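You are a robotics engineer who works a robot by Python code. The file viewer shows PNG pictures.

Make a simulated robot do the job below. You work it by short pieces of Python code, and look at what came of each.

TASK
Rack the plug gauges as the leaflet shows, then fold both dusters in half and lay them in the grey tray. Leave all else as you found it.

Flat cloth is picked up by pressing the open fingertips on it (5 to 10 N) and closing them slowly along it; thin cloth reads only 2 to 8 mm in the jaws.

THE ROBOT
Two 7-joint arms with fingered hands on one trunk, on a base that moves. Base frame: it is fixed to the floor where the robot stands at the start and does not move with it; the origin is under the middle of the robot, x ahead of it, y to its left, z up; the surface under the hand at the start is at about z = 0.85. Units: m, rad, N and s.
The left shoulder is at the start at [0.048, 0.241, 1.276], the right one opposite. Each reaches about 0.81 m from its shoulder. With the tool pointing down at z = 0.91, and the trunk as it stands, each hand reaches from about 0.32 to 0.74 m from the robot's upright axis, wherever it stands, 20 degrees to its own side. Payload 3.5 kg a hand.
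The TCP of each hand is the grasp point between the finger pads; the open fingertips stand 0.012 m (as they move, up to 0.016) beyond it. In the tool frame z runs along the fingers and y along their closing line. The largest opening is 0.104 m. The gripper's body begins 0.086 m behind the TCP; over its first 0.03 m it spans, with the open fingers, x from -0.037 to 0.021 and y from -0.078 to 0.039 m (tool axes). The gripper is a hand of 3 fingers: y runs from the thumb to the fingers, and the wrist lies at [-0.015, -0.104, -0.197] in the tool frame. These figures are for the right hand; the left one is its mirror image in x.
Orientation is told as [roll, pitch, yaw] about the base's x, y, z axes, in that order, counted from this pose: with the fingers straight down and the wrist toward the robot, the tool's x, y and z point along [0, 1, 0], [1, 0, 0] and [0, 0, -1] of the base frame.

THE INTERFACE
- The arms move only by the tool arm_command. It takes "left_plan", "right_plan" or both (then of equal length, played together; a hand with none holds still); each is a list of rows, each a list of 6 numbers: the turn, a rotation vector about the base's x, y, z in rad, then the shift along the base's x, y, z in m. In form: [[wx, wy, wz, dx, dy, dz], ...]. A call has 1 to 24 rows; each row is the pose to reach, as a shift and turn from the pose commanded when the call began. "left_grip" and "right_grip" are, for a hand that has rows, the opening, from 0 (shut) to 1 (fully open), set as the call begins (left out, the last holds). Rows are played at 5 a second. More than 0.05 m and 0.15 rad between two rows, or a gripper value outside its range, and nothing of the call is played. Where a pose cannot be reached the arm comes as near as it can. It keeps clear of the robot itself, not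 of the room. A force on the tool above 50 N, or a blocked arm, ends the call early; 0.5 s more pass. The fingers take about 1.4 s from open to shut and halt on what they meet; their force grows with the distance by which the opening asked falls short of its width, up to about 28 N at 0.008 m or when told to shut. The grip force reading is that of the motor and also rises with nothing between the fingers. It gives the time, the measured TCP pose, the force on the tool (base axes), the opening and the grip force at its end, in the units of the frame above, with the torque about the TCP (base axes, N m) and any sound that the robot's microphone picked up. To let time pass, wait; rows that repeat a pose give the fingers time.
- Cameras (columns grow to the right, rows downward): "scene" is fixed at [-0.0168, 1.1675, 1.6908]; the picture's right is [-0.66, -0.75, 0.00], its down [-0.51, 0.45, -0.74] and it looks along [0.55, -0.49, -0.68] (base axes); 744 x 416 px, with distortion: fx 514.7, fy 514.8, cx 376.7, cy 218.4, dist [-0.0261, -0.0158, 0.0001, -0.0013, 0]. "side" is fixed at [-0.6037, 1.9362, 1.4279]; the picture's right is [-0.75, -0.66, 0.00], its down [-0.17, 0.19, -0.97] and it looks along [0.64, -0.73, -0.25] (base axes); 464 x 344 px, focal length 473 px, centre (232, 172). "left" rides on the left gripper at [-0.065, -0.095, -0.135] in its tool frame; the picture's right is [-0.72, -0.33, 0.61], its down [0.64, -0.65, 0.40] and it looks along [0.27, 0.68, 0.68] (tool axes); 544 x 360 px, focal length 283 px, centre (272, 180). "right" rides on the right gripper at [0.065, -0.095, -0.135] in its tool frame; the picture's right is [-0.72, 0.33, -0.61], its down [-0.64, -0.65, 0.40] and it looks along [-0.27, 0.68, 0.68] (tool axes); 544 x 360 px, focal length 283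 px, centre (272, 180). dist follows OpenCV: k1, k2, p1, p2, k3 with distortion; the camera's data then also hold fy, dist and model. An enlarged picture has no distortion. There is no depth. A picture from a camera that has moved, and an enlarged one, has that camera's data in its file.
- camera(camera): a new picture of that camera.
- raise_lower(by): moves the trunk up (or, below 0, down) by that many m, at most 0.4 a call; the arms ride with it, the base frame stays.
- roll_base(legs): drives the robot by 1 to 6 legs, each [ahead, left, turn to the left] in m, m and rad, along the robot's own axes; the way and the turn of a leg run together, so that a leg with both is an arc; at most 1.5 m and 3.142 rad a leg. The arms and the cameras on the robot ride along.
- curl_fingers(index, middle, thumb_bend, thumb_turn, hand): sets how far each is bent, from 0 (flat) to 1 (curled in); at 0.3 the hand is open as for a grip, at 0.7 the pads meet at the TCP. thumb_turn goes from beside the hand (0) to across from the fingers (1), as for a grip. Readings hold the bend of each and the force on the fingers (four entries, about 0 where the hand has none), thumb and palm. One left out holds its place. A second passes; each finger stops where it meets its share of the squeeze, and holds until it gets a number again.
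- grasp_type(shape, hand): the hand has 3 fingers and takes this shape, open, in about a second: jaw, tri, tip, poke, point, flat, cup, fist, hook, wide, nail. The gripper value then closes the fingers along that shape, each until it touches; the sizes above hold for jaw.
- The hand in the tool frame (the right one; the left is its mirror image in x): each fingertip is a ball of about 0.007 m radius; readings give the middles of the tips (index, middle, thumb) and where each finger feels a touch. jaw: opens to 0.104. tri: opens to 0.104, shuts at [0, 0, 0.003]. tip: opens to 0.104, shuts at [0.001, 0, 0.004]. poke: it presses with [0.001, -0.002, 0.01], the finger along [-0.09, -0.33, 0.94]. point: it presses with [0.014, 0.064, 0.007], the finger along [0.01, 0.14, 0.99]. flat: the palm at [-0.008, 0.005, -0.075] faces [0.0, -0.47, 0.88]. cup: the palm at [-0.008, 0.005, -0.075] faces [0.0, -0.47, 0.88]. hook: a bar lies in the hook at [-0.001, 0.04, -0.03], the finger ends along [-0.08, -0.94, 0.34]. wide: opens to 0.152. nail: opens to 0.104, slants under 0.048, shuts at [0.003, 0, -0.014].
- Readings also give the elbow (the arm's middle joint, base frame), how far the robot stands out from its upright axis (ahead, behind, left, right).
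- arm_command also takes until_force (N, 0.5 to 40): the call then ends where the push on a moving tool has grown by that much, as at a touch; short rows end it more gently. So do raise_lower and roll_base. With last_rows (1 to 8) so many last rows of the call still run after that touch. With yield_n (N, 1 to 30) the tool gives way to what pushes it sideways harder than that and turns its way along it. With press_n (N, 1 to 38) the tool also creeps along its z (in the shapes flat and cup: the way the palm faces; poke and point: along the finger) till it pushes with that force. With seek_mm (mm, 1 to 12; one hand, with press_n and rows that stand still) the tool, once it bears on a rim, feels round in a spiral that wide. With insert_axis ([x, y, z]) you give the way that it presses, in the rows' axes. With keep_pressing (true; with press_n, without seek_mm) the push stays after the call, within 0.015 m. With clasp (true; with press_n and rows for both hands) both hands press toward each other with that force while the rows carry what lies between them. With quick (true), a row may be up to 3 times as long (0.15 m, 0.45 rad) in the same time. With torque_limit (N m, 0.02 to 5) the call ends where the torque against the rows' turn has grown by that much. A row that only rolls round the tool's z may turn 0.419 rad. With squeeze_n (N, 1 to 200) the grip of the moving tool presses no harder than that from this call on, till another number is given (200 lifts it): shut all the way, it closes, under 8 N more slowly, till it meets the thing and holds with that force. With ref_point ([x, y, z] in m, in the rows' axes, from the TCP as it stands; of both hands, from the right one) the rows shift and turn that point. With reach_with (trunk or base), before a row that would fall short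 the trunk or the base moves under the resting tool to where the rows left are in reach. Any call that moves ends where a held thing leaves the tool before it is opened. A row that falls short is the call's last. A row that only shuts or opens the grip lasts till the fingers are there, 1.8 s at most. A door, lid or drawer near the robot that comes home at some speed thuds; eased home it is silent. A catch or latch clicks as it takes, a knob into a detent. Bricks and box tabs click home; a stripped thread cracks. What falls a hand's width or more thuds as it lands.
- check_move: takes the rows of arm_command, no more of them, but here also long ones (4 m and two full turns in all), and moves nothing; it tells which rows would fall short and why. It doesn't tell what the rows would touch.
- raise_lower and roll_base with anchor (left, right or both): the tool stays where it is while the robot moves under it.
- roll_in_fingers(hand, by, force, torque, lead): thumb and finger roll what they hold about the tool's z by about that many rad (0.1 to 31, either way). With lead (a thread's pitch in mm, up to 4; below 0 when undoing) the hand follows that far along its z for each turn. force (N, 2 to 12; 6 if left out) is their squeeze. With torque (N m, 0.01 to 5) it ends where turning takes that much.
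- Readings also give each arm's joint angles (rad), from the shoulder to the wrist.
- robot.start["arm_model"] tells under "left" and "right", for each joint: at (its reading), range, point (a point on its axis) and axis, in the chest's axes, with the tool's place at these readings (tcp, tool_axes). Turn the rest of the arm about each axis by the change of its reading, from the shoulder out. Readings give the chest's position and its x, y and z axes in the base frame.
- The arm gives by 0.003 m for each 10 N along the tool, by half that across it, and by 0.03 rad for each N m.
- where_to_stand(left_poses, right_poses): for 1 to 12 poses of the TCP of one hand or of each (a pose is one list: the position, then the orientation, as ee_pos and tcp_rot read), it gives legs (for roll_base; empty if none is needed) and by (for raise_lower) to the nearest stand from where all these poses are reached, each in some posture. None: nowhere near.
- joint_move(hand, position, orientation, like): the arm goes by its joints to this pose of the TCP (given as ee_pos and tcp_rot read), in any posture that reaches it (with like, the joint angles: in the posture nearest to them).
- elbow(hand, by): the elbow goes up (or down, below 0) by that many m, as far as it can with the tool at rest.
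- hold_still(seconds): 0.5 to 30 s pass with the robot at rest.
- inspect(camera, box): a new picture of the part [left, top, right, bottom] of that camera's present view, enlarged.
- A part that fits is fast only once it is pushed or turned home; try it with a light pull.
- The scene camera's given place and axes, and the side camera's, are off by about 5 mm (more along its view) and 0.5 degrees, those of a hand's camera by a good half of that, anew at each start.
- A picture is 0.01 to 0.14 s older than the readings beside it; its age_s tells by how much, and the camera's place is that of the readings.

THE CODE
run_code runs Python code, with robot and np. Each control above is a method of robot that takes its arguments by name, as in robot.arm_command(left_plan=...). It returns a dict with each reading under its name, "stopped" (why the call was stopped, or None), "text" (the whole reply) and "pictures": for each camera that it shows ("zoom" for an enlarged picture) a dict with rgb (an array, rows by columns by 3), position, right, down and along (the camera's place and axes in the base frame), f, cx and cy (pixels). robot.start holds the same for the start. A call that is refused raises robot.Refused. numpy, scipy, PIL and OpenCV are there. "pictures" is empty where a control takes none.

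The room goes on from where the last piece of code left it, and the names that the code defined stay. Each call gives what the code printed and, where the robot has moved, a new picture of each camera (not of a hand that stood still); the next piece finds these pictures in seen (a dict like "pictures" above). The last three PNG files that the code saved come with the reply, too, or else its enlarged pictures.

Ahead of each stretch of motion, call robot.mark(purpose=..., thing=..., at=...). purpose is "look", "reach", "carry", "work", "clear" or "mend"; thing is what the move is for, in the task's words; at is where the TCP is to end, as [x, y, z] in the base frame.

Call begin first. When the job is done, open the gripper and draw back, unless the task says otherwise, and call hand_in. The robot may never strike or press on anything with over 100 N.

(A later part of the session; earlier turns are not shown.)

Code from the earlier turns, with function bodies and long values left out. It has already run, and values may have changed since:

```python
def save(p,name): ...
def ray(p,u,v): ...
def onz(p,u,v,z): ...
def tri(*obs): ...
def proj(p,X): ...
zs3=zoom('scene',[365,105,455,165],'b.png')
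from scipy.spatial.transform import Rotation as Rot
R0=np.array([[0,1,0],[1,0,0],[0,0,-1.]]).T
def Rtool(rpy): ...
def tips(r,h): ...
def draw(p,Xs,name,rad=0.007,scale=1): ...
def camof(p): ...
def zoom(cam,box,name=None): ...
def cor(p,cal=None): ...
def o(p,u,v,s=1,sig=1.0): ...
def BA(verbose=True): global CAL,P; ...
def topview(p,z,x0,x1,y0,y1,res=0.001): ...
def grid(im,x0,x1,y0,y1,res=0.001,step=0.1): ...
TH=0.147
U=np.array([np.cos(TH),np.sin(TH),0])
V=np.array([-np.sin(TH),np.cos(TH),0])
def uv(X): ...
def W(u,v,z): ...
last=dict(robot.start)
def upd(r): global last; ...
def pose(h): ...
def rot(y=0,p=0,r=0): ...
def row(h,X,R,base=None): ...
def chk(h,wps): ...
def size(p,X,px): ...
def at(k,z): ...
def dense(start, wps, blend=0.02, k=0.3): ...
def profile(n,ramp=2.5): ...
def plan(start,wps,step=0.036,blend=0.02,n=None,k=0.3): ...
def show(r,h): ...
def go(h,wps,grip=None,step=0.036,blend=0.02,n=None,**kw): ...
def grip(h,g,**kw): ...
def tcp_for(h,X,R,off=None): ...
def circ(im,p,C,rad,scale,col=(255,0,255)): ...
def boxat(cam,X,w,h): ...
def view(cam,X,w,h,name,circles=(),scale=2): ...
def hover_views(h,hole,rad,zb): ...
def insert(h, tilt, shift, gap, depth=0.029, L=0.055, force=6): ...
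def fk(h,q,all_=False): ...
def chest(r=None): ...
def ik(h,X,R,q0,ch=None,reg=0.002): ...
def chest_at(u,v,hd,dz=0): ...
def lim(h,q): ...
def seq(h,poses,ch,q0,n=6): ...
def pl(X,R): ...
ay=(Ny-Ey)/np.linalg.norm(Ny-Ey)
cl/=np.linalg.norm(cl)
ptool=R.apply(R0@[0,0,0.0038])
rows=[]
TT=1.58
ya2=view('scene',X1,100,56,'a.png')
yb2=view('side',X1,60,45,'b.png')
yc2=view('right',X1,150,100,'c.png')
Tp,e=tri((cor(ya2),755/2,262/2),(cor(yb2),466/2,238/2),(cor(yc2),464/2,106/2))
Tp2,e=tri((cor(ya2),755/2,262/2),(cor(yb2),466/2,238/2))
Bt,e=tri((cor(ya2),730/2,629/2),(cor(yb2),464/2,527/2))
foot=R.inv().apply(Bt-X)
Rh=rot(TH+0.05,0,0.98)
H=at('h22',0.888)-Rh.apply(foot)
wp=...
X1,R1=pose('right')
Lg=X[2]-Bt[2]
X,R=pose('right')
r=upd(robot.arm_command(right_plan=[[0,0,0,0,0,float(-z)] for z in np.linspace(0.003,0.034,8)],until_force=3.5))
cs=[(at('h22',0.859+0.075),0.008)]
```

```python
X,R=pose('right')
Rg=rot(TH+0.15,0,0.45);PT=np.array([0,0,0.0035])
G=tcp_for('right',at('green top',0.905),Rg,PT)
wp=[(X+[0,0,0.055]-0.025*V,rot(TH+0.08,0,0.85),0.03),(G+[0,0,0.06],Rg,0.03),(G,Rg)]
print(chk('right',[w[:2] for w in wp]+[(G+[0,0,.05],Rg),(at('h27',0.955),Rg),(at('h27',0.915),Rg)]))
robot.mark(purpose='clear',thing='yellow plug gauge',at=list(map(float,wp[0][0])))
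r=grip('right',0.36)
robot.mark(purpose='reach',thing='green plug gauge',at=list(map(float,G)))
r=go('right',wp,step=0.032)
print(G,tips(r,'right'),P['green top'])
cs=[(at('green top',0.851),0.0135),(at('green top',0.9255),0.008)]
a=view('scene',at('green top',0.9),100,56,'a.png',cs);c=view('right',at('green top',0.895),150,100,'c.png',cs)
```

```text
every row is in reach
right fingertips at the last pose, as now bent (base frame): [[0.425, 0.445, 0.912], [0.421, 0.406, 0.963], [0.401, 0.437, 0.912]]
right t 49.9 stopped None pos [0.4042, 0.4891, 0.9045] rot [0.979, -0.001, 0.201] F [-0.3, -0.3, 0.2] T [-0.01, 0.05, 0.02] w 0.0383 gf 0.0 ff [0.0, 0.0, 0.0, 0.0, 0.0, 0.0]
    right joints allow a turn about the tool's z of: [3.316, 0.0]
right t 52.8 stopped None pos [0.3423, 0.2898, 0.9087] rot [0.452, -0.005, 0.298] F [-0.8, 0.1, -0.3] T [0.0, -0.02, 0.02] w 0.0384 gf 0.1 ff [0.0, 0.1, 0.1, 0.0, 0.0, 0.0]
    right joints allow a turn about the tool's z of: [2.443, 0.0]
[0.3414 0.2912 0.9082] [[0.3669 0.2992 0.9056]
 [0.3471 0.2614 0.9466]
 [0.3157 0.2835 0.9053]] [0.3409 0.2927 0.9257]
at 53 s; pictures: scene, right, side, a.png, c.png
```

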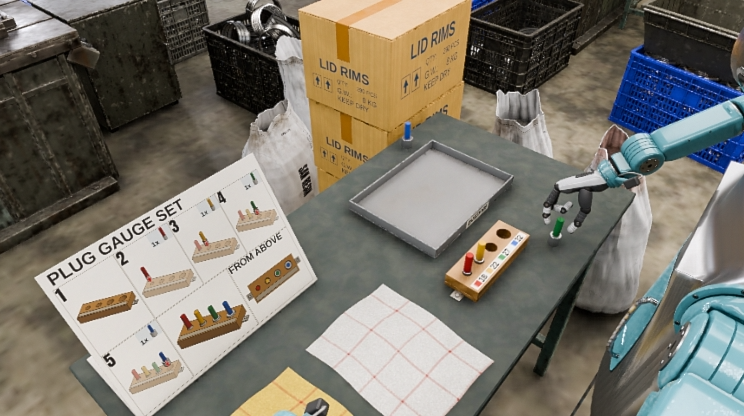

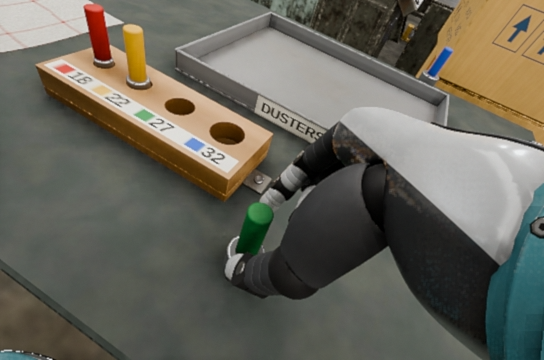

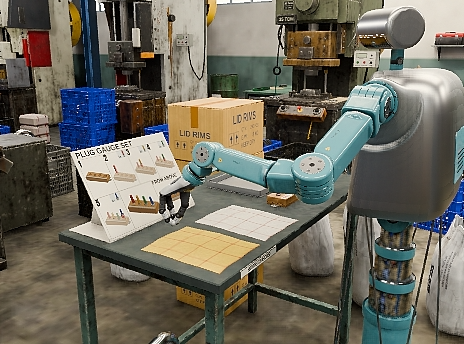

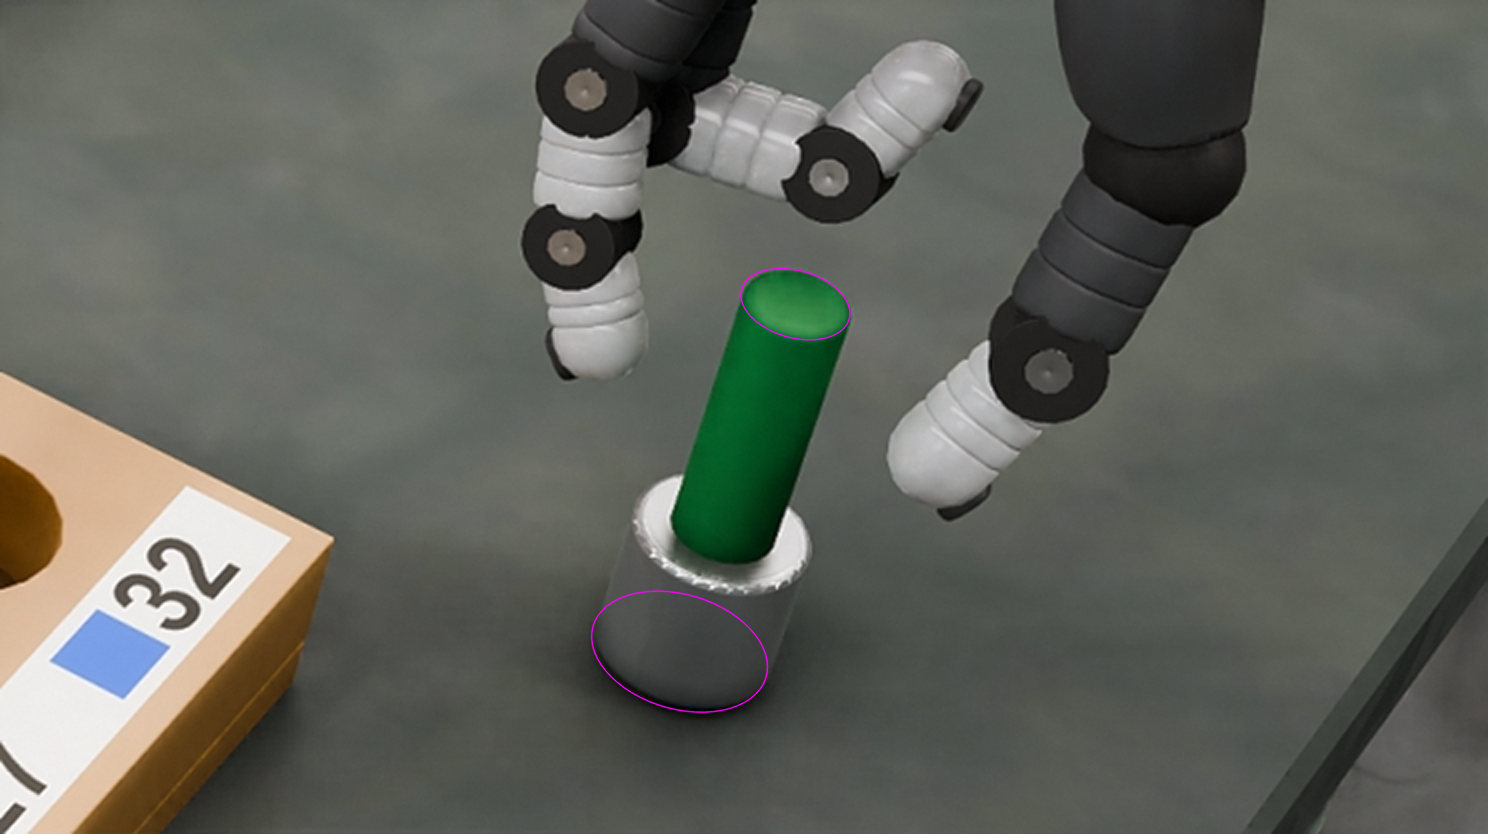

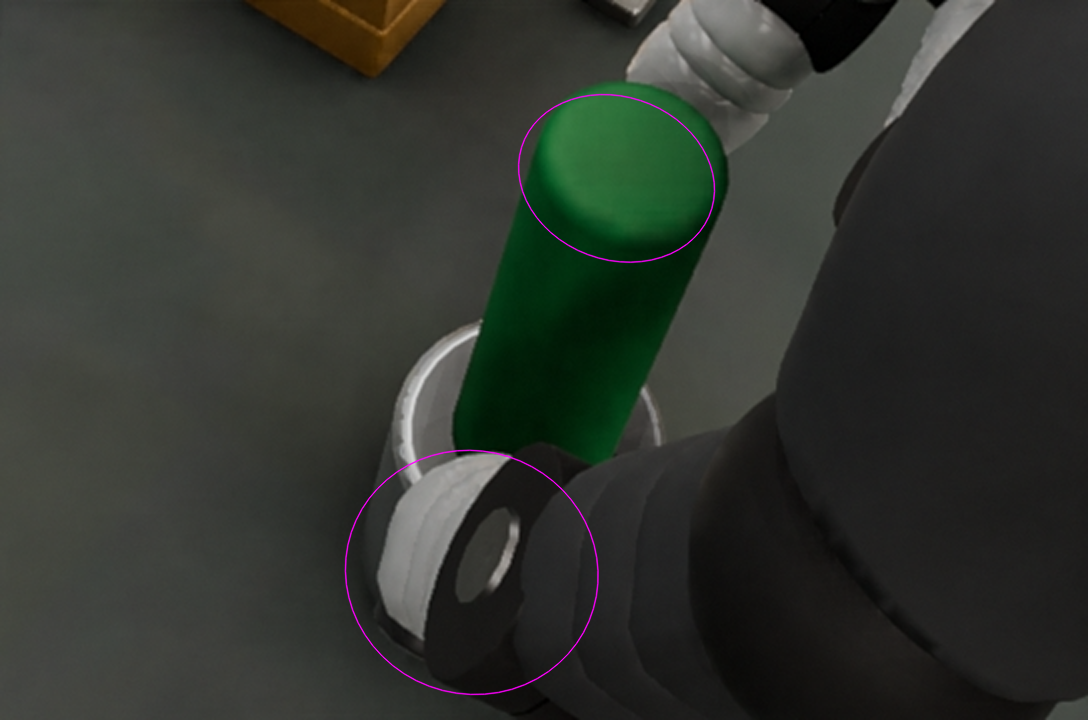

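```python
r=grip('right',0.0,squeeze_n=7.5)
print(r['right_fingertips'],tips(r,'right'))
a=view('scene',at('green top',0.9),100,56,'a.png',cs)
```

```text
right t 54.8 stopped None pos [0.3425, 0.2899, 0.9086] rot [0.452, -0.005, 0.297] F [-0.3, 0.1, 0.1] T [0.01, -0.04, 0.01] w 0.0138 gf 7.7 ff [6.5, 0.0, 0.0, 0.0, 6.3, 0.1]
    right joints allow a turn about the tool's z of: [2.443, 0.0]
[[0.0004, 0.0124, 0.0042], [-0.0093, -0.0038, -0.0519], [-0.0007, -0.0137, 0.0023]] [[0.3537 0.2956 0.9051]
 [0.3477 0.2591 0.9512]
 [0.3293 0.2863 0.9062]]
at 55 s; pictures: scene, right, side, a.png
```

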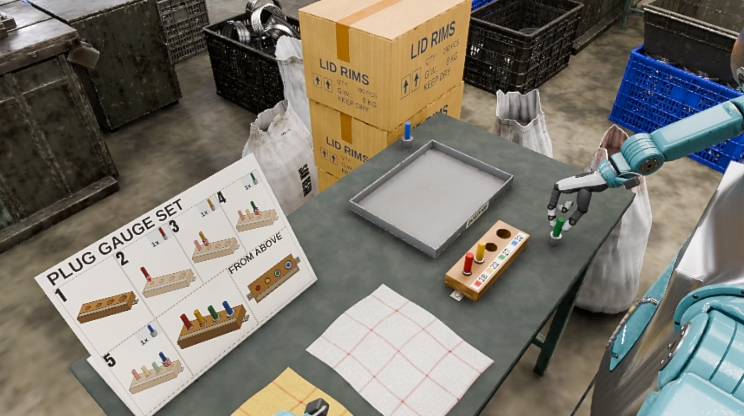

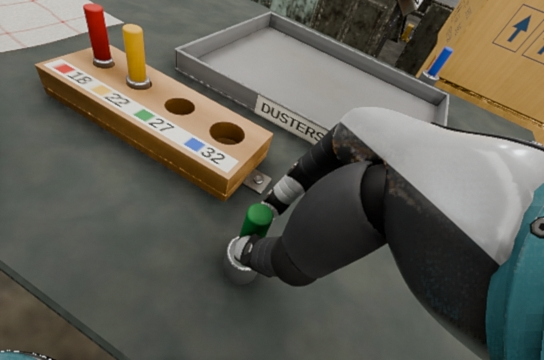

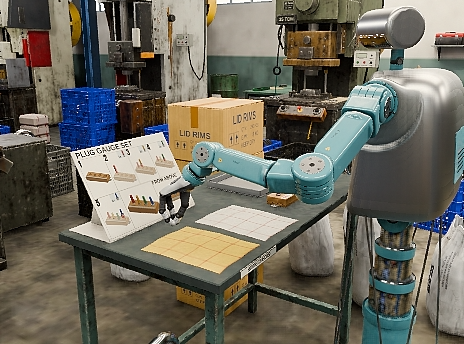

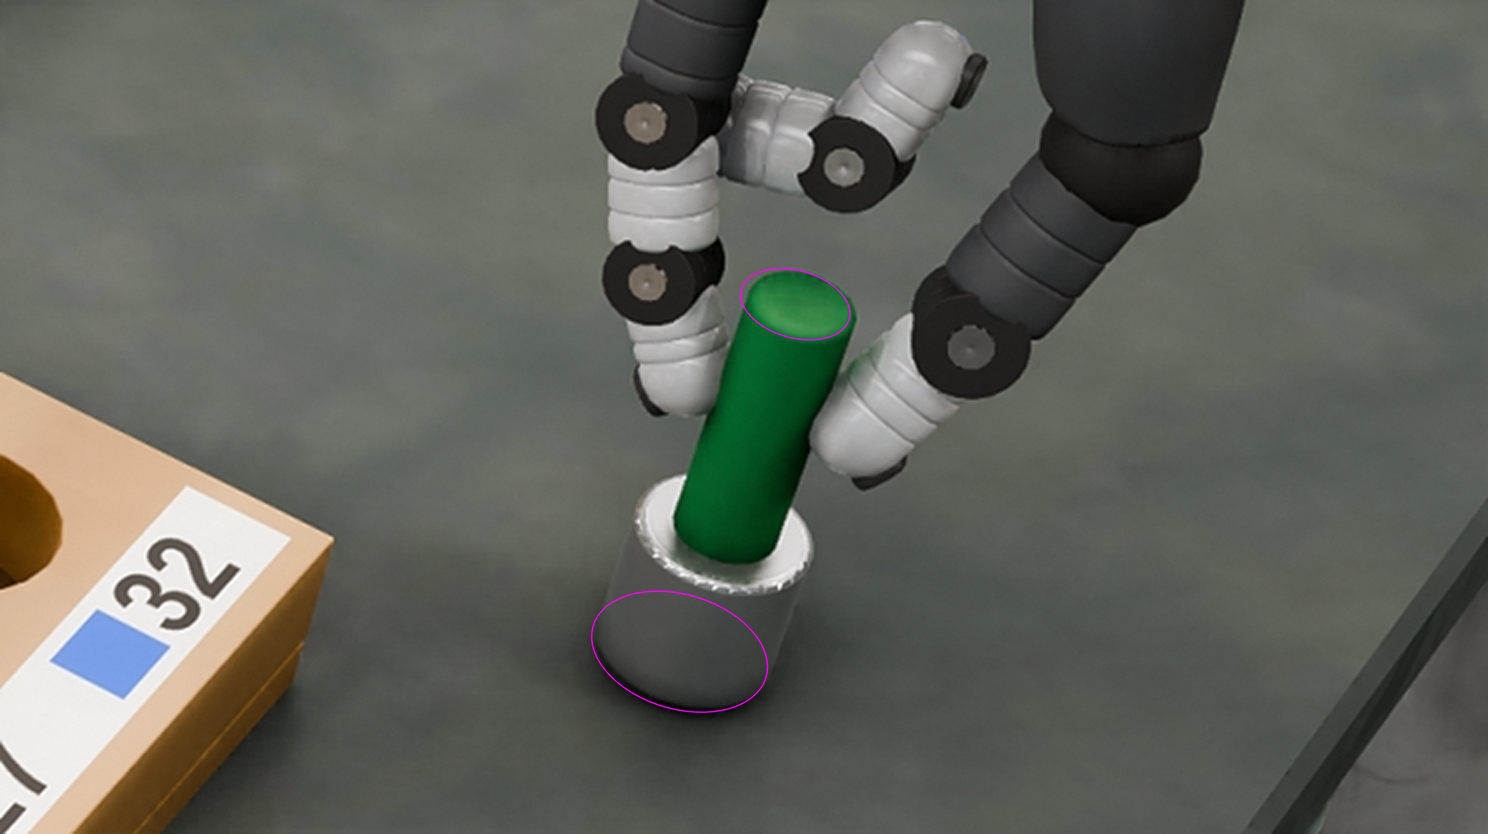

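```python
X,R=pose('right');Bt=at('green top',0.851);Lg=X[2]-0.851
H=X+at('h27',0.888)-Bt
robot.mark(purpose='carry',thing='green plug gauge',at=list(map(float,H-[0,0,0.029])))
r=go('right',[(X+[0,0,0.052],R,0.02),(H+[0,0,0.015],R,0.013),(H,R)],step=0.022,squeeze_n=10)
print(H,r['right_fingertips'])
zb=r['right_ee_pos'][2]-Lg
cs=[(at('h27',zb),0.0135),(at('h27',zb+0.0745),0.008)]
a=view('scene',at('h27',0.915),100,56,'a.png',cs);c=view('right',at('h27',0.90),170,113,'c.png',cs+[(P['h27'],0.0146)])
```

```text
right t 57.9 stopped None pos [0.4137, 0.4361, 0.9435] rot [0.452, -0.005, 0.297] F [-0.2, 0.5, -1.5] T [-0.01, -0.03, 0.01] w 0.0114 gf 9.5 ff [8.6, 0.0, 0.1, 0.0, 8.7, 0.0]
    right joints allow a turn about the tool's z of: [2.269, -0.524]
[0.4144 0.4362 0.9456] [[0.0004, 0.0124, 0.0042], [-0.0074, -0.0024, -0.0588], [0.0, -0.0146, 0.0037]]
at 58 s; pictures: scene, right, side, a.png, c.png
```

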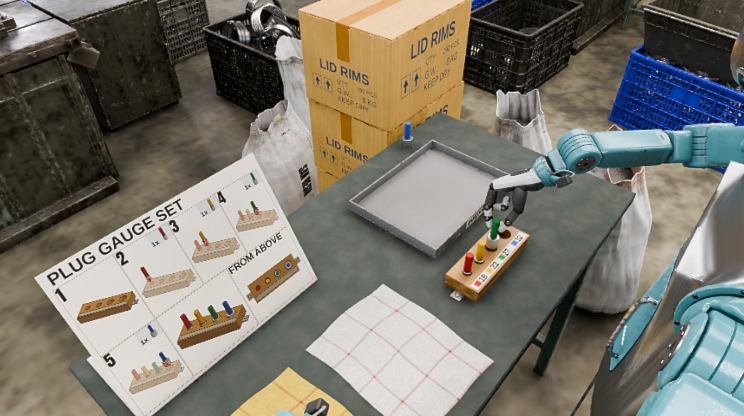

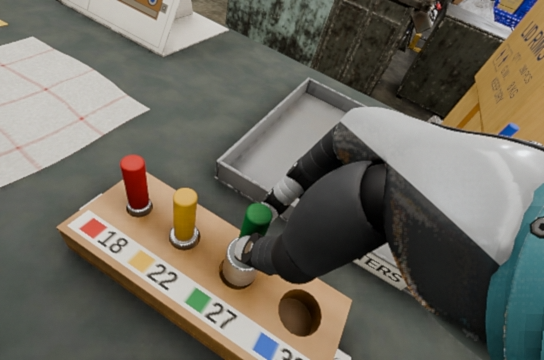

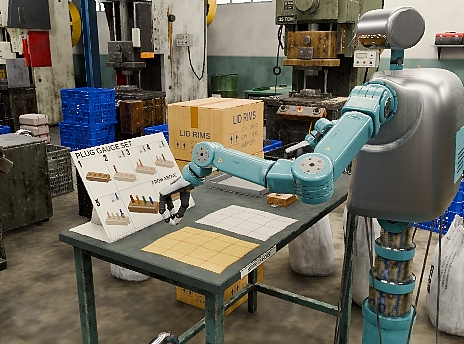

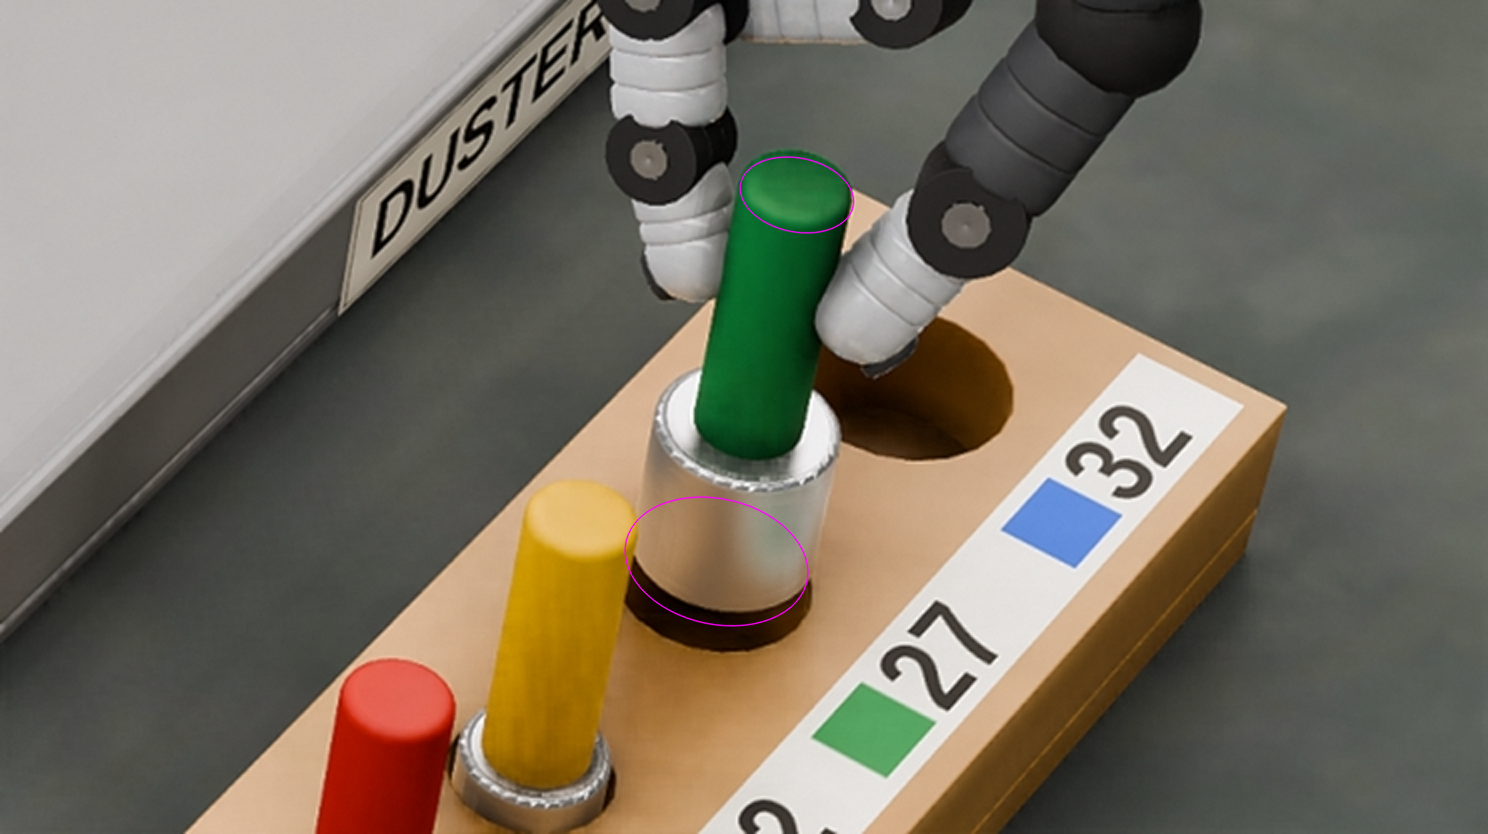

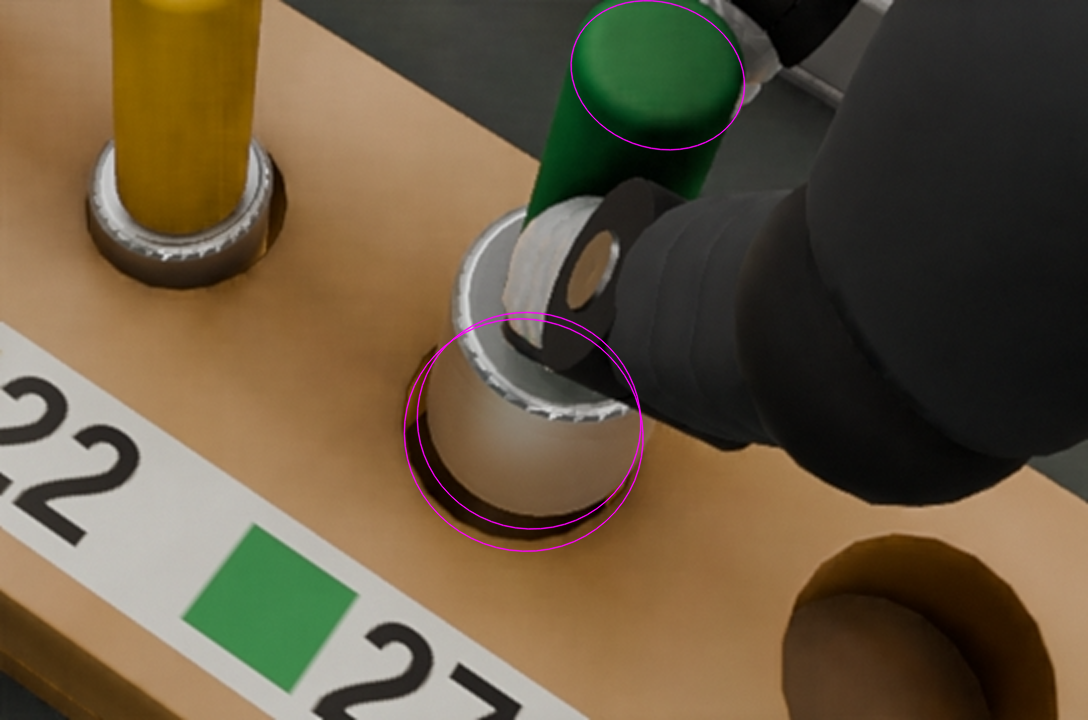

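```python
sh=0.0007*V
r=upd(robot.arm_command(right_plan=[[0,0,0,float(sh[0]),float(sh[1]),float(-z)] for z in np.linspace(0.002,0.035,8)],until_force=3.5));show(r,'right')
cs=[(at('h27',0.859+0.075),0.008)]
a=view('scene',at('h27',0.91),100,56,'a.png',cs)
b=view('scene',P['blue top'],200,112,'b.png')
```

```text
right t 60.1 stopped stopped in row 8 (right hand): the force on the tool changed by as much as was asked; the commanded pose now lies on the row's line, as far along as the tool got pos [0.4138, 0.4373, 0.9187] rot [0.453, -0.005, 0.299] F [-0.4, -0.3, 0.4] T [0.01, 0.0, -0.04] w 0.0118 gf 10.2 ff [9.1, 0.1, 0.0, 0.1, 9.5, 0.0]
    right joints allow a turn about the tool's z of: [2.443, -0.349] | stopped in row 8 (right hand): the force on the tool changed by as much as was asked; the commanded pose now lies on the row's line, as far along as the tool got
at 60 s; pictures: scene, right, side, a.png, b.png
```

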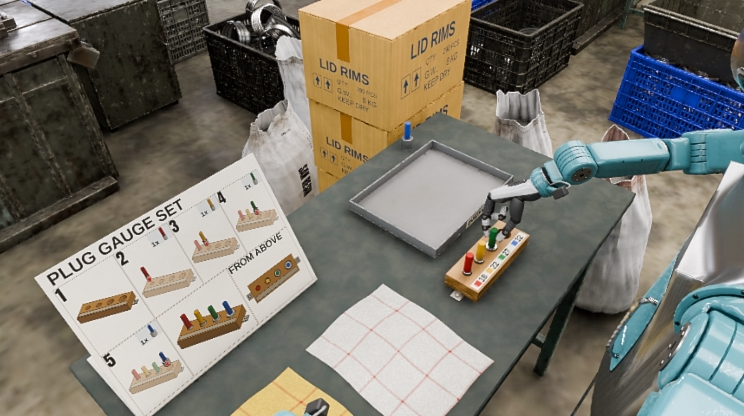

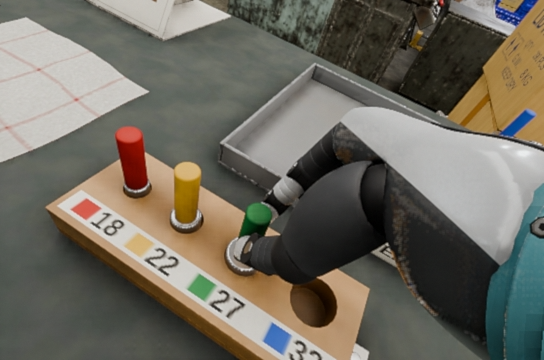

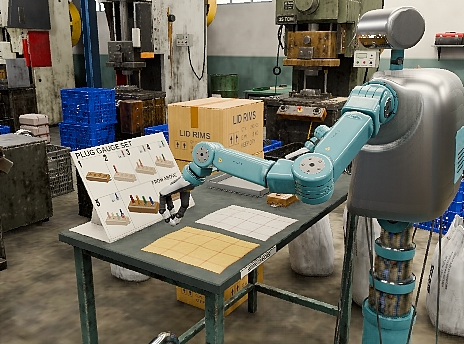

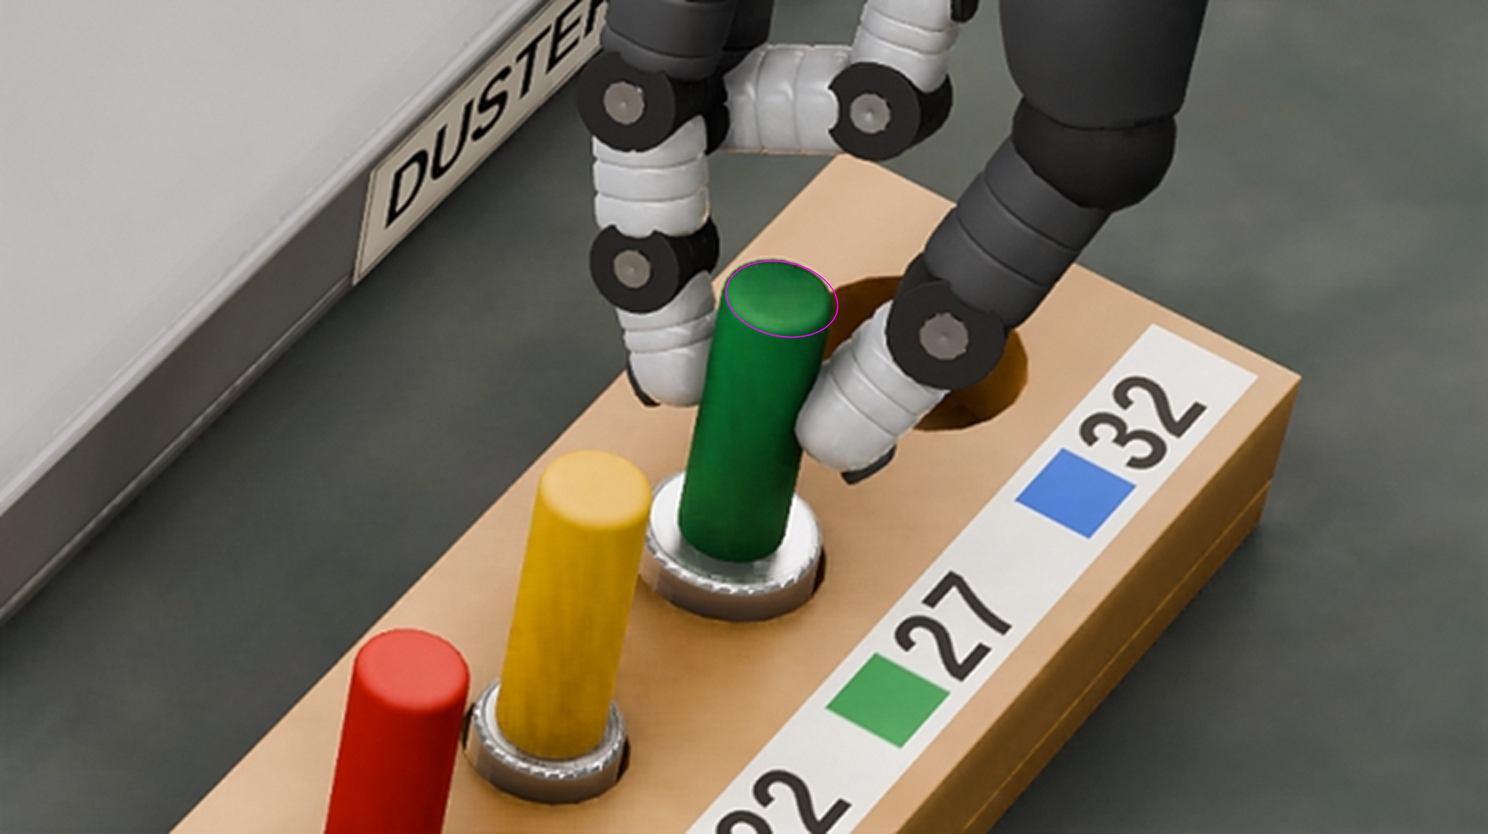

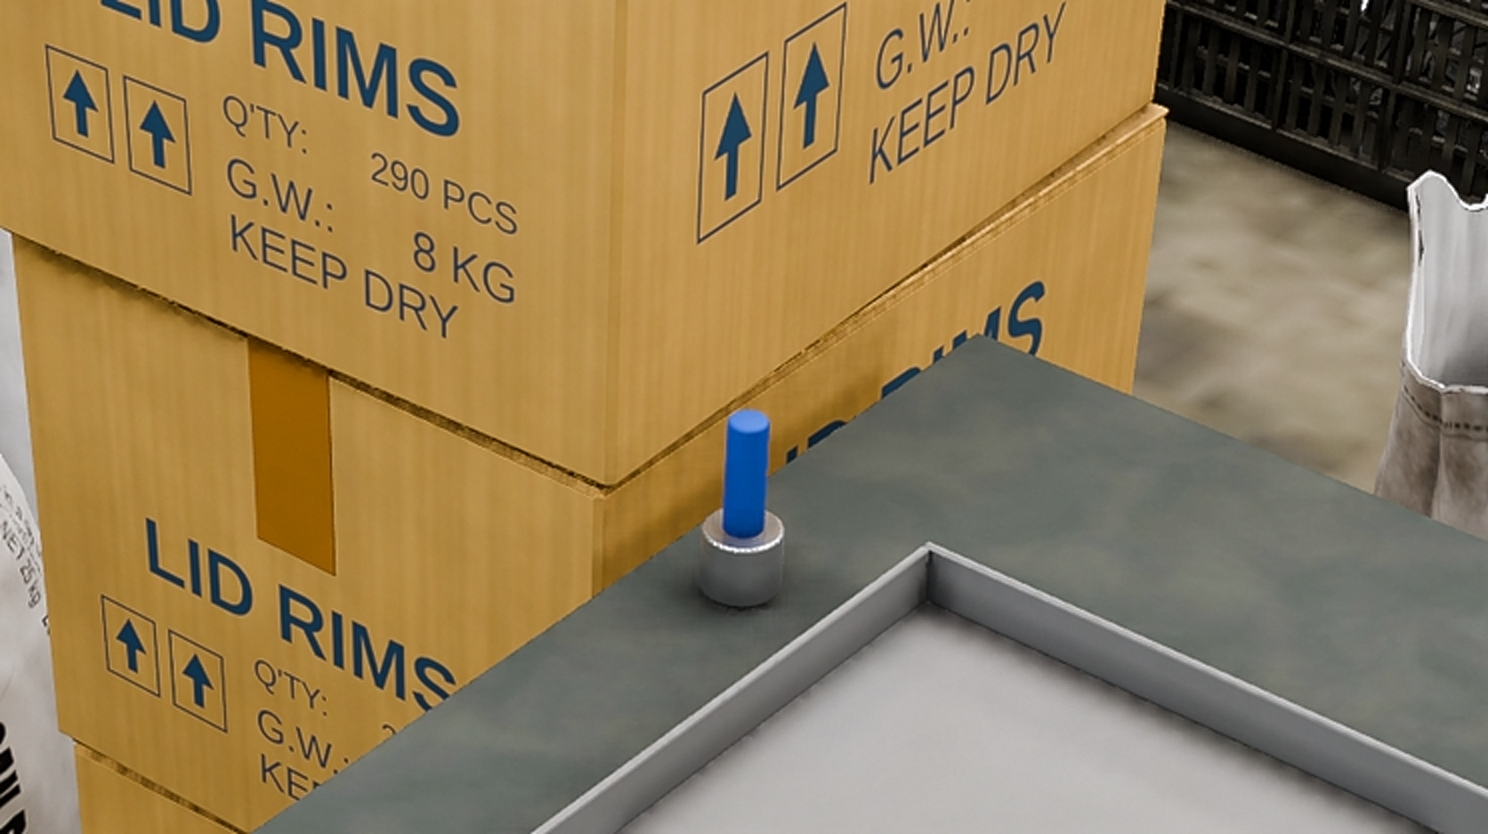

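```python
bx1=onz(cor(b),608/2,488/2,0.86);bx2=onz(cor(b),1153/2,103/2,0.86);print(uv(bx1),uv(bx2),uv(P['blue top']))
rb=last['robot x, y, heading'];print(uv(np.r_[rb[:2],0]),rb[2]-TH)
for st_ in [(0.1,0.5,0,0),(0.12,0.45,0,0),(0.12,0.4,0,0),(0.1,0.42,0.15,0),(0.14,0.45,0,0),(0.1,0.38,0.25,0)]:
  for ro,yw in [(0.45,-0.7),(0.7,-0.8),(0.9,-1.0)]:
    ch=chest_at(*st_);Rb=rot(TH+yw,0,ro)
    ps=[(at('blue top',0.96)-0.03*U,Rb),(at('blue top',0.908),Rb),(at('h32',0.96),rot(TH+.1,0,ro)),(at('h32',0.917),rot(TH+.1,0,ro))]
    res=seq('right',ps,ch,last['right_joint angles'],3);print(st_,ro,yw,[float(round(r[0],3)) for r in res],res[1][1].round(2),res[3][1].round(2))
```

```text
[0.9563 0.1328 0.86  ] [ 0.9659 -0.2821  0.86  ] [0.8821 0.1426 0.9255]
[0.021  0.5154 0.    ] 0.006000000000000005
(0.1, 0.5, 0, 0) 0.45 -0.7 [0.007, 0.044, 0.0, 0.0] [ 1.23  0.26 -0.83  0.2   0.71 -0.43  0.89] [ 0.42  1.17 -0.96  2.26  0.5  -0.72  1.27]
(0.1, 0.5, 0, 0) 0.7 -0.8 [0.0, 0.035, 0.0, 0.0] [ 1.17  0.27 -0.67  0.2   0.77 -0.29  0.91] [ 0.24  1.19 -0.81  2.13  0.81 -0.38  1.05]
(0.1, 0.5, 0, 0) 0.9 -1.0 [0.0, 0.025, 0.0, 0.0] [ 1.11  0.23 -0.49  0.2   0.17 -0.17  1.56] [ 0.74  1.27 -1.47  2.    0.77  0.03  1.3 ]
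(0.12, 0.45, 0, 0) 0.45 -0.7 [0.0, 0.021, 0.0, 0.0] [ 1.23  0.19 -0.79  0.2   0.6  -0.49  0.96] [ 0.36  1.   -0.94  2.33  0.35 -0.91  1.31]
(0.12, 0.45, 0, 0) 0.7 -0.8 [0.0, 0.009, 0.0, 0.0] [ 1.17  0.2  -0.65  0.2   0.65 -0.32  1.  ] [ 0.14  1.03 -0.74  2.23  0.57 -0.56  1.18]
(0.12, 0.45, 0, 0) 0.9 -1.0 [0.0, 0.0, 0.0, 0.0] [ 1.07  0.17 -0.45  0.26 -0.09 -0.22  1.77] [ 0.37  1.15 -1.08  2.11  0.45 -0.18  1.5 ]
(0.12, 0.4, 0, 0) 0.45 -0.7 [0.0, 0.017, 0.0, 0.0] [ 1.23  0.11 -0.8   0.2   0.48 -0.52  1.1 ] [ 0.43  0.83 -1.03  2.32  0.26 -1.07  1.35]
(0.12, 0.4, 0, 0) 0.7 -0.8 [0.0, 0.004, 0.0, 0.0] [ 1.17  0.12 -0.65  0.2   0.43 -0.34  1.23] [ 0.24  0.88 -0.85  2.24  0.41 -0.71  1.29]
(0.12, 0.4, 0, 0) 0.9 -1.0 [0.0, 0.0, 0.0, 0.0] [ 1.    0.12 -0.46  0.42 -0.28 -0.35  1.96] [ 0.38  1.   -1.08  2.14  0.31 -0.35  1.59]
(0.1, 0.42, 0.15, 0) 0.45 -0.7 [0.0, 0.006, 0.0, 0.0] [ 1.22  0.3  -0.72  0.2   0.58 -0.53  0.99] [ 0.24  1.03 -0.84  2.37  0.24 -0.97  1.45]
(0.1, 0.42, 0.15, 0) 0.7 -0.8 [0.0, 0.0, 0.0, 0.0] [ 1.02  0.4  -0.61  0.5   0.46 -0.46  1.29] [ 0.02  1.08 -0.67  2.28  0.32 -0.57  1.47]
(0.1, 0.42, 0.15, 0) 0.9 -1.0 [0.0, 0.0, 0.0, 0.0] [ 0.86  0.34 -0.35  0.66 -0.12 -0.43  1.83] [ 0.02  1.13 -0.73  2.17  0.23 -0.25  1.67]
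(0.14, 0.45, 0, 0) 0.45 -0.7 [0.0, 0.004, 0.003, 0.0] [ 1.23  0.19 -0.75  0.2   0.61 -0.53  0.91] [ 0.26  1.01 -0.89  2.39  0.3  -0.93  1.31]
(0.14, 0.45, 0, 0) 0.7 -0.8 [0.0, 0.0, 0.0, 0.0] [ 1.03  0.32 -0.67  0.53  0.5  -0.46  1.22] [ 0.12  1.09 -0.79  2.28  0.44 -0.54  1.31]
(0.14, 0.45, 0, 0) 0.9 -1.0 [0.0, 0.0, 0.0, 0.0] [ 0.86  0.27 -0.42  0.69 -0.05 -0.43  1.75] [ 0.21  1.16 -0.95  2.16  0.41 -0.2   1.48]
(0.1, 0.38, 0.25, 0) 0.45 -0.7 [0.0, 0.0, 0.011, 0.003] [ 1.02  0.5  -0.71  0.67  0.43 -0.75  1.28] [ 0.25  1.01 -0.92  2.42  0.11 -1.08  1.61]
(0.1, 0.38, 0.25, 0) 0.7 -0.8 [0.0, 0.0, 0.0, 0.0] [ 0.84  0.53 -0.54  0.84  0.28 -0.62  1.55] [-0.06  1.03 -0.65  2.34  0.12 -0.68  1.63]
(0.1, 0.38, 0.25, 0) 0.9 -1.0 [0.0, 0.0, 0.0, 0.0] [ 0.7   0.41 -0.28  0.92 -0.18 -0.59  1.93] [-0.17  1.04 -0.57  2.23  0.07 -0.36  1.75]
at 60 s; pictures: none, as the robot has not moved
```

```python
def base(): 
    b=last['robot x, y, heading'];return np.array([b[0],b[1],0.]),b[2]
def leg_to(u,v,hd):
    B,h0=base();dh=TH+hd-h0;d=Rot.from_euler('z',-(h0+dh/2)).apply(W(u,v,0)-B)
    k=1 if abs(dh)<1e-6 else (dh/2)/np.sin(dh/2)
    return [float(d[0]*k),float(d[1]*k),float(dh)]
def before_drive(X,R,u,v,hd):
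    B,h0=base();Q=Rot.from_euler('z',h0-(TH+hd));return B+Q.apply(np.array(X)-W(u,v,0)),Q*R
stB=(0.11,0.41,0.2)
Rb=rot(TH-0.8,0,0.72);Gb=tcp_for('right',at('blue top',0.905),Rb,PT)
pre=Gb-0.075*U+[0,0,0.055]
Xp,Rp=before_drive(pre,Rb,*stB);print(uv(Xp),Rp.as_euler('xyz'),leg_to(*stB))
X,R=pose('right')
wp=[(X+[0,0,0.06]-0.012*V,R,0.025),(Xp,Rp)]
print(chk('right',[w[:2] for w in wp]))
robot.mark(purpose='clear',thing='green plug gauge',at=list(map(float,wp[0][0])))
r=grip('right',0.36)
robot.mark(purpose='reach',thing='blue plug gauge',at=list(map(float,Gb)))
r=go('right',wp,step=0.036)
r=upd(robot.roll_base(legs=[leg_to(*stB)]));show(r,'right');print(uv(base()[0]),base()[1]-TH,uv(pose('right')[0]),uv(pose('left')[0]))
print(chk('right',[(Gb+[0,0,0.04]-0.02*U,Rb),(Gb,Rb),(Gb+[0,0,.055],Rb),(at('h32',0.96),rot(TH+.05,0,0.72)),(at('h32',0.917),rot(TH+.05,0,0.72))]))
cs=[(at('blue top',0.851),0.016),(at('blue top',0.9255),0.008)]
zc=view('right',at('blue top',0.895),170,113,'c.png',cs)
```

```text
[0.6516 0.1174 0.9626] [ 0.72   0.    -0.847] [0.07780035590282777, -0.11414999992814673, 0.19399999999999998]
every row is in reach
right fingertips at the last pose, as now bent (base frame): [[0.637, 0.206, 0.96], [0.593, 0.184, 1.0], [0.62, 0.224, 0.96]]
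right t 61.9 stopped None pos [0.414, 0.4374, 0.9186] rot [0.451, -0.004, 0.297] F [0.1, -0.3, 0.4] T [-0.02, -0.02, 0.0] w 0.0375 gf 0.1 ff [0.1, 0.0, 0.0, 0.1, 0.0, 0.0]
    right joints allow a turn about the tool's z of: [2.443, -0.349]
right t 65.1 stopped None pos [0.6262, 0.2117, 0.9609] rot [0.723, 0.005, -0.852] F [-0.2, 0.3, 0.4] T [-0.01, -0.02, 0.01] w 0.0379 gf 0.1 ff [0.0, 0.1, 0.1, 0.0, 0.0, 0.0]
    right joints allow a turn about the tool's z of: [1.571, -1.745]
right t 66.8 stopped None pos [0.7743, 0.2555, 0.9623] rot [0.723, 0.004, -0.659] F [-0.6, 0.2, 0.1] T [-0.02, -0.02, 0.0] w 0.0379 gf 0.0 ff [0.0, 0.1, 0.0, 0.1, 0.0, 0.0]
[0.1113 0.4091 0.    ] 0.19500000000000003 [0.8034 0.1393 0.9623] [0.4633 1.0335 0.9611]
every row is in reach
right fingertips at the last pose, as now bent (base frame): [[0.447, 0.39, 0.914], [0.425, 0.345, 0.946], [0.396, 0.38, 0.914]]
at 67 s; pictures: scene, right, left, side, c.png
```

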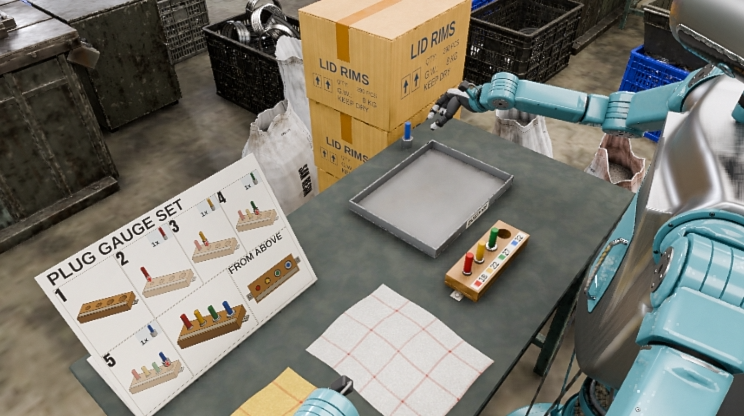

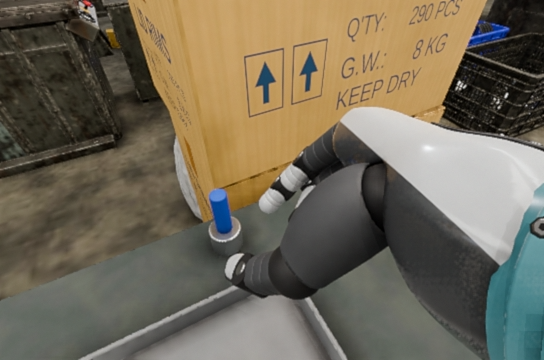

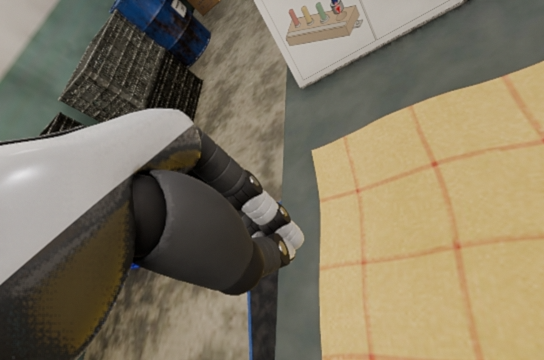

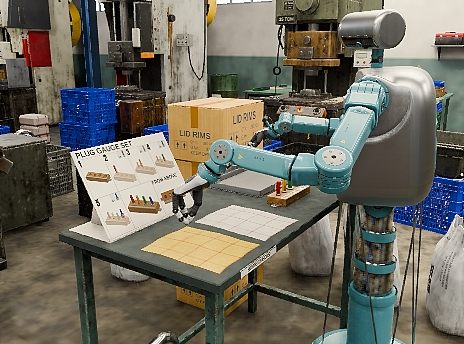

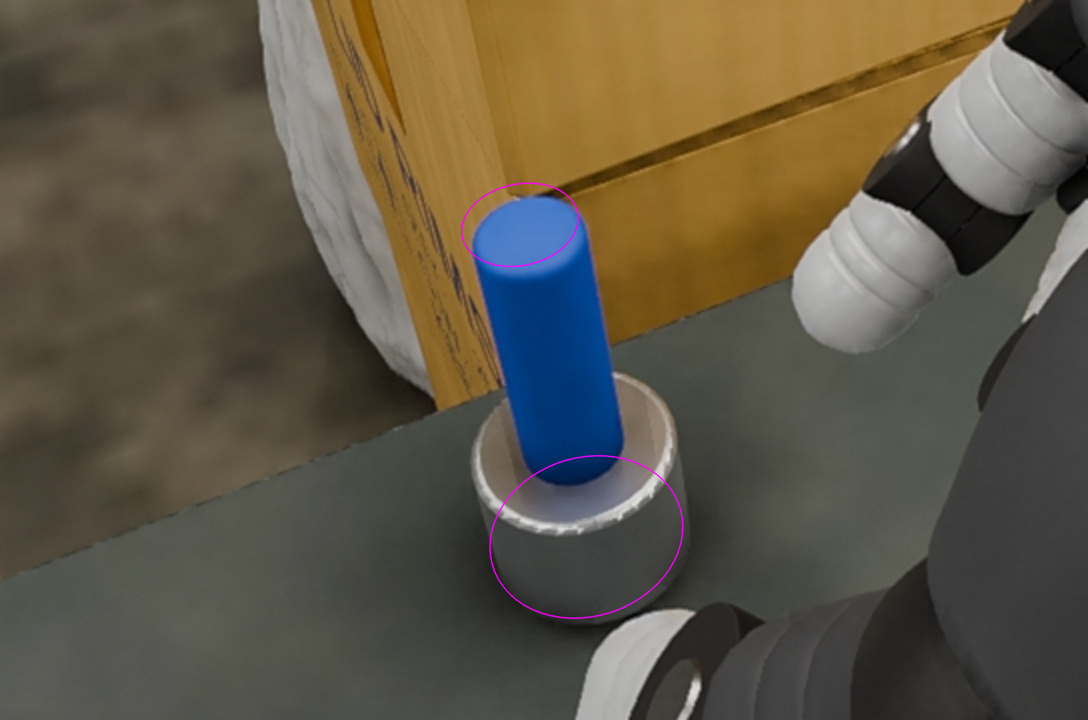

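```python
Bp,e=tri((cor(zc),530/2,238/2),(cor(zs3),357,127));print(Bp,e,P['blue top'],onz(cor(zc),530/2,238/2,0.9252))
Bp=(Bp+onz(cor(zc),530/2,238/2,0.9252))/2;P['blue top']=Bp
Gb=tcp_for('right',at('blue top',0.905),Rb,PT)
r=go('right',[(Gb+[0,0,0.022]-0.025*U,Rb,0.02),(Gb,Rb)],step=0.02)
print(Gb,tips(r,'right'),Bp)
cs=[(at('blue top',0.851),0.016),(at('blue top',0.9255),0.008)]
a=view('scene',at('blue top',0.9),100,56,'a.png',cs);zc2=view('right',at('blue top',0.895),150,100,'c.png',cs);b=view('side',at('blue top',0.9),60,45,'b.png',cs)
```

```text
[0.8515 0.2695 0.9243] [0.0012167669722731296, 0.00121676697227314] [0.8517 0.2703 0.9255] [0.8489 0.2695 0.9252]
right t 68.6 stopped None pos [0.8496, 0.2667, 0.907] rot [0.722, -0.002, -0.654] F [-0.2, 0.0, 0.3] T [-0.03, 0.02, 0.02] w 0.0379 gf 0.0 ff [0.0, 0.1, 0.1, 0.1, 0.1, 0.0]
    right joints allow a turn about the tool's z of: [0.524, -0.349]
[0.8488 0.2677 0.9076] [[0.8714 0.2524 0.9044]
 [0.8227 0.2396 0.9365]
 [0.8305 0.2842 0.9041]] [0.8502 0.2695 0.9247]
at 69 s; pictures: scene, right, side, a.png, c.png, b.png
```

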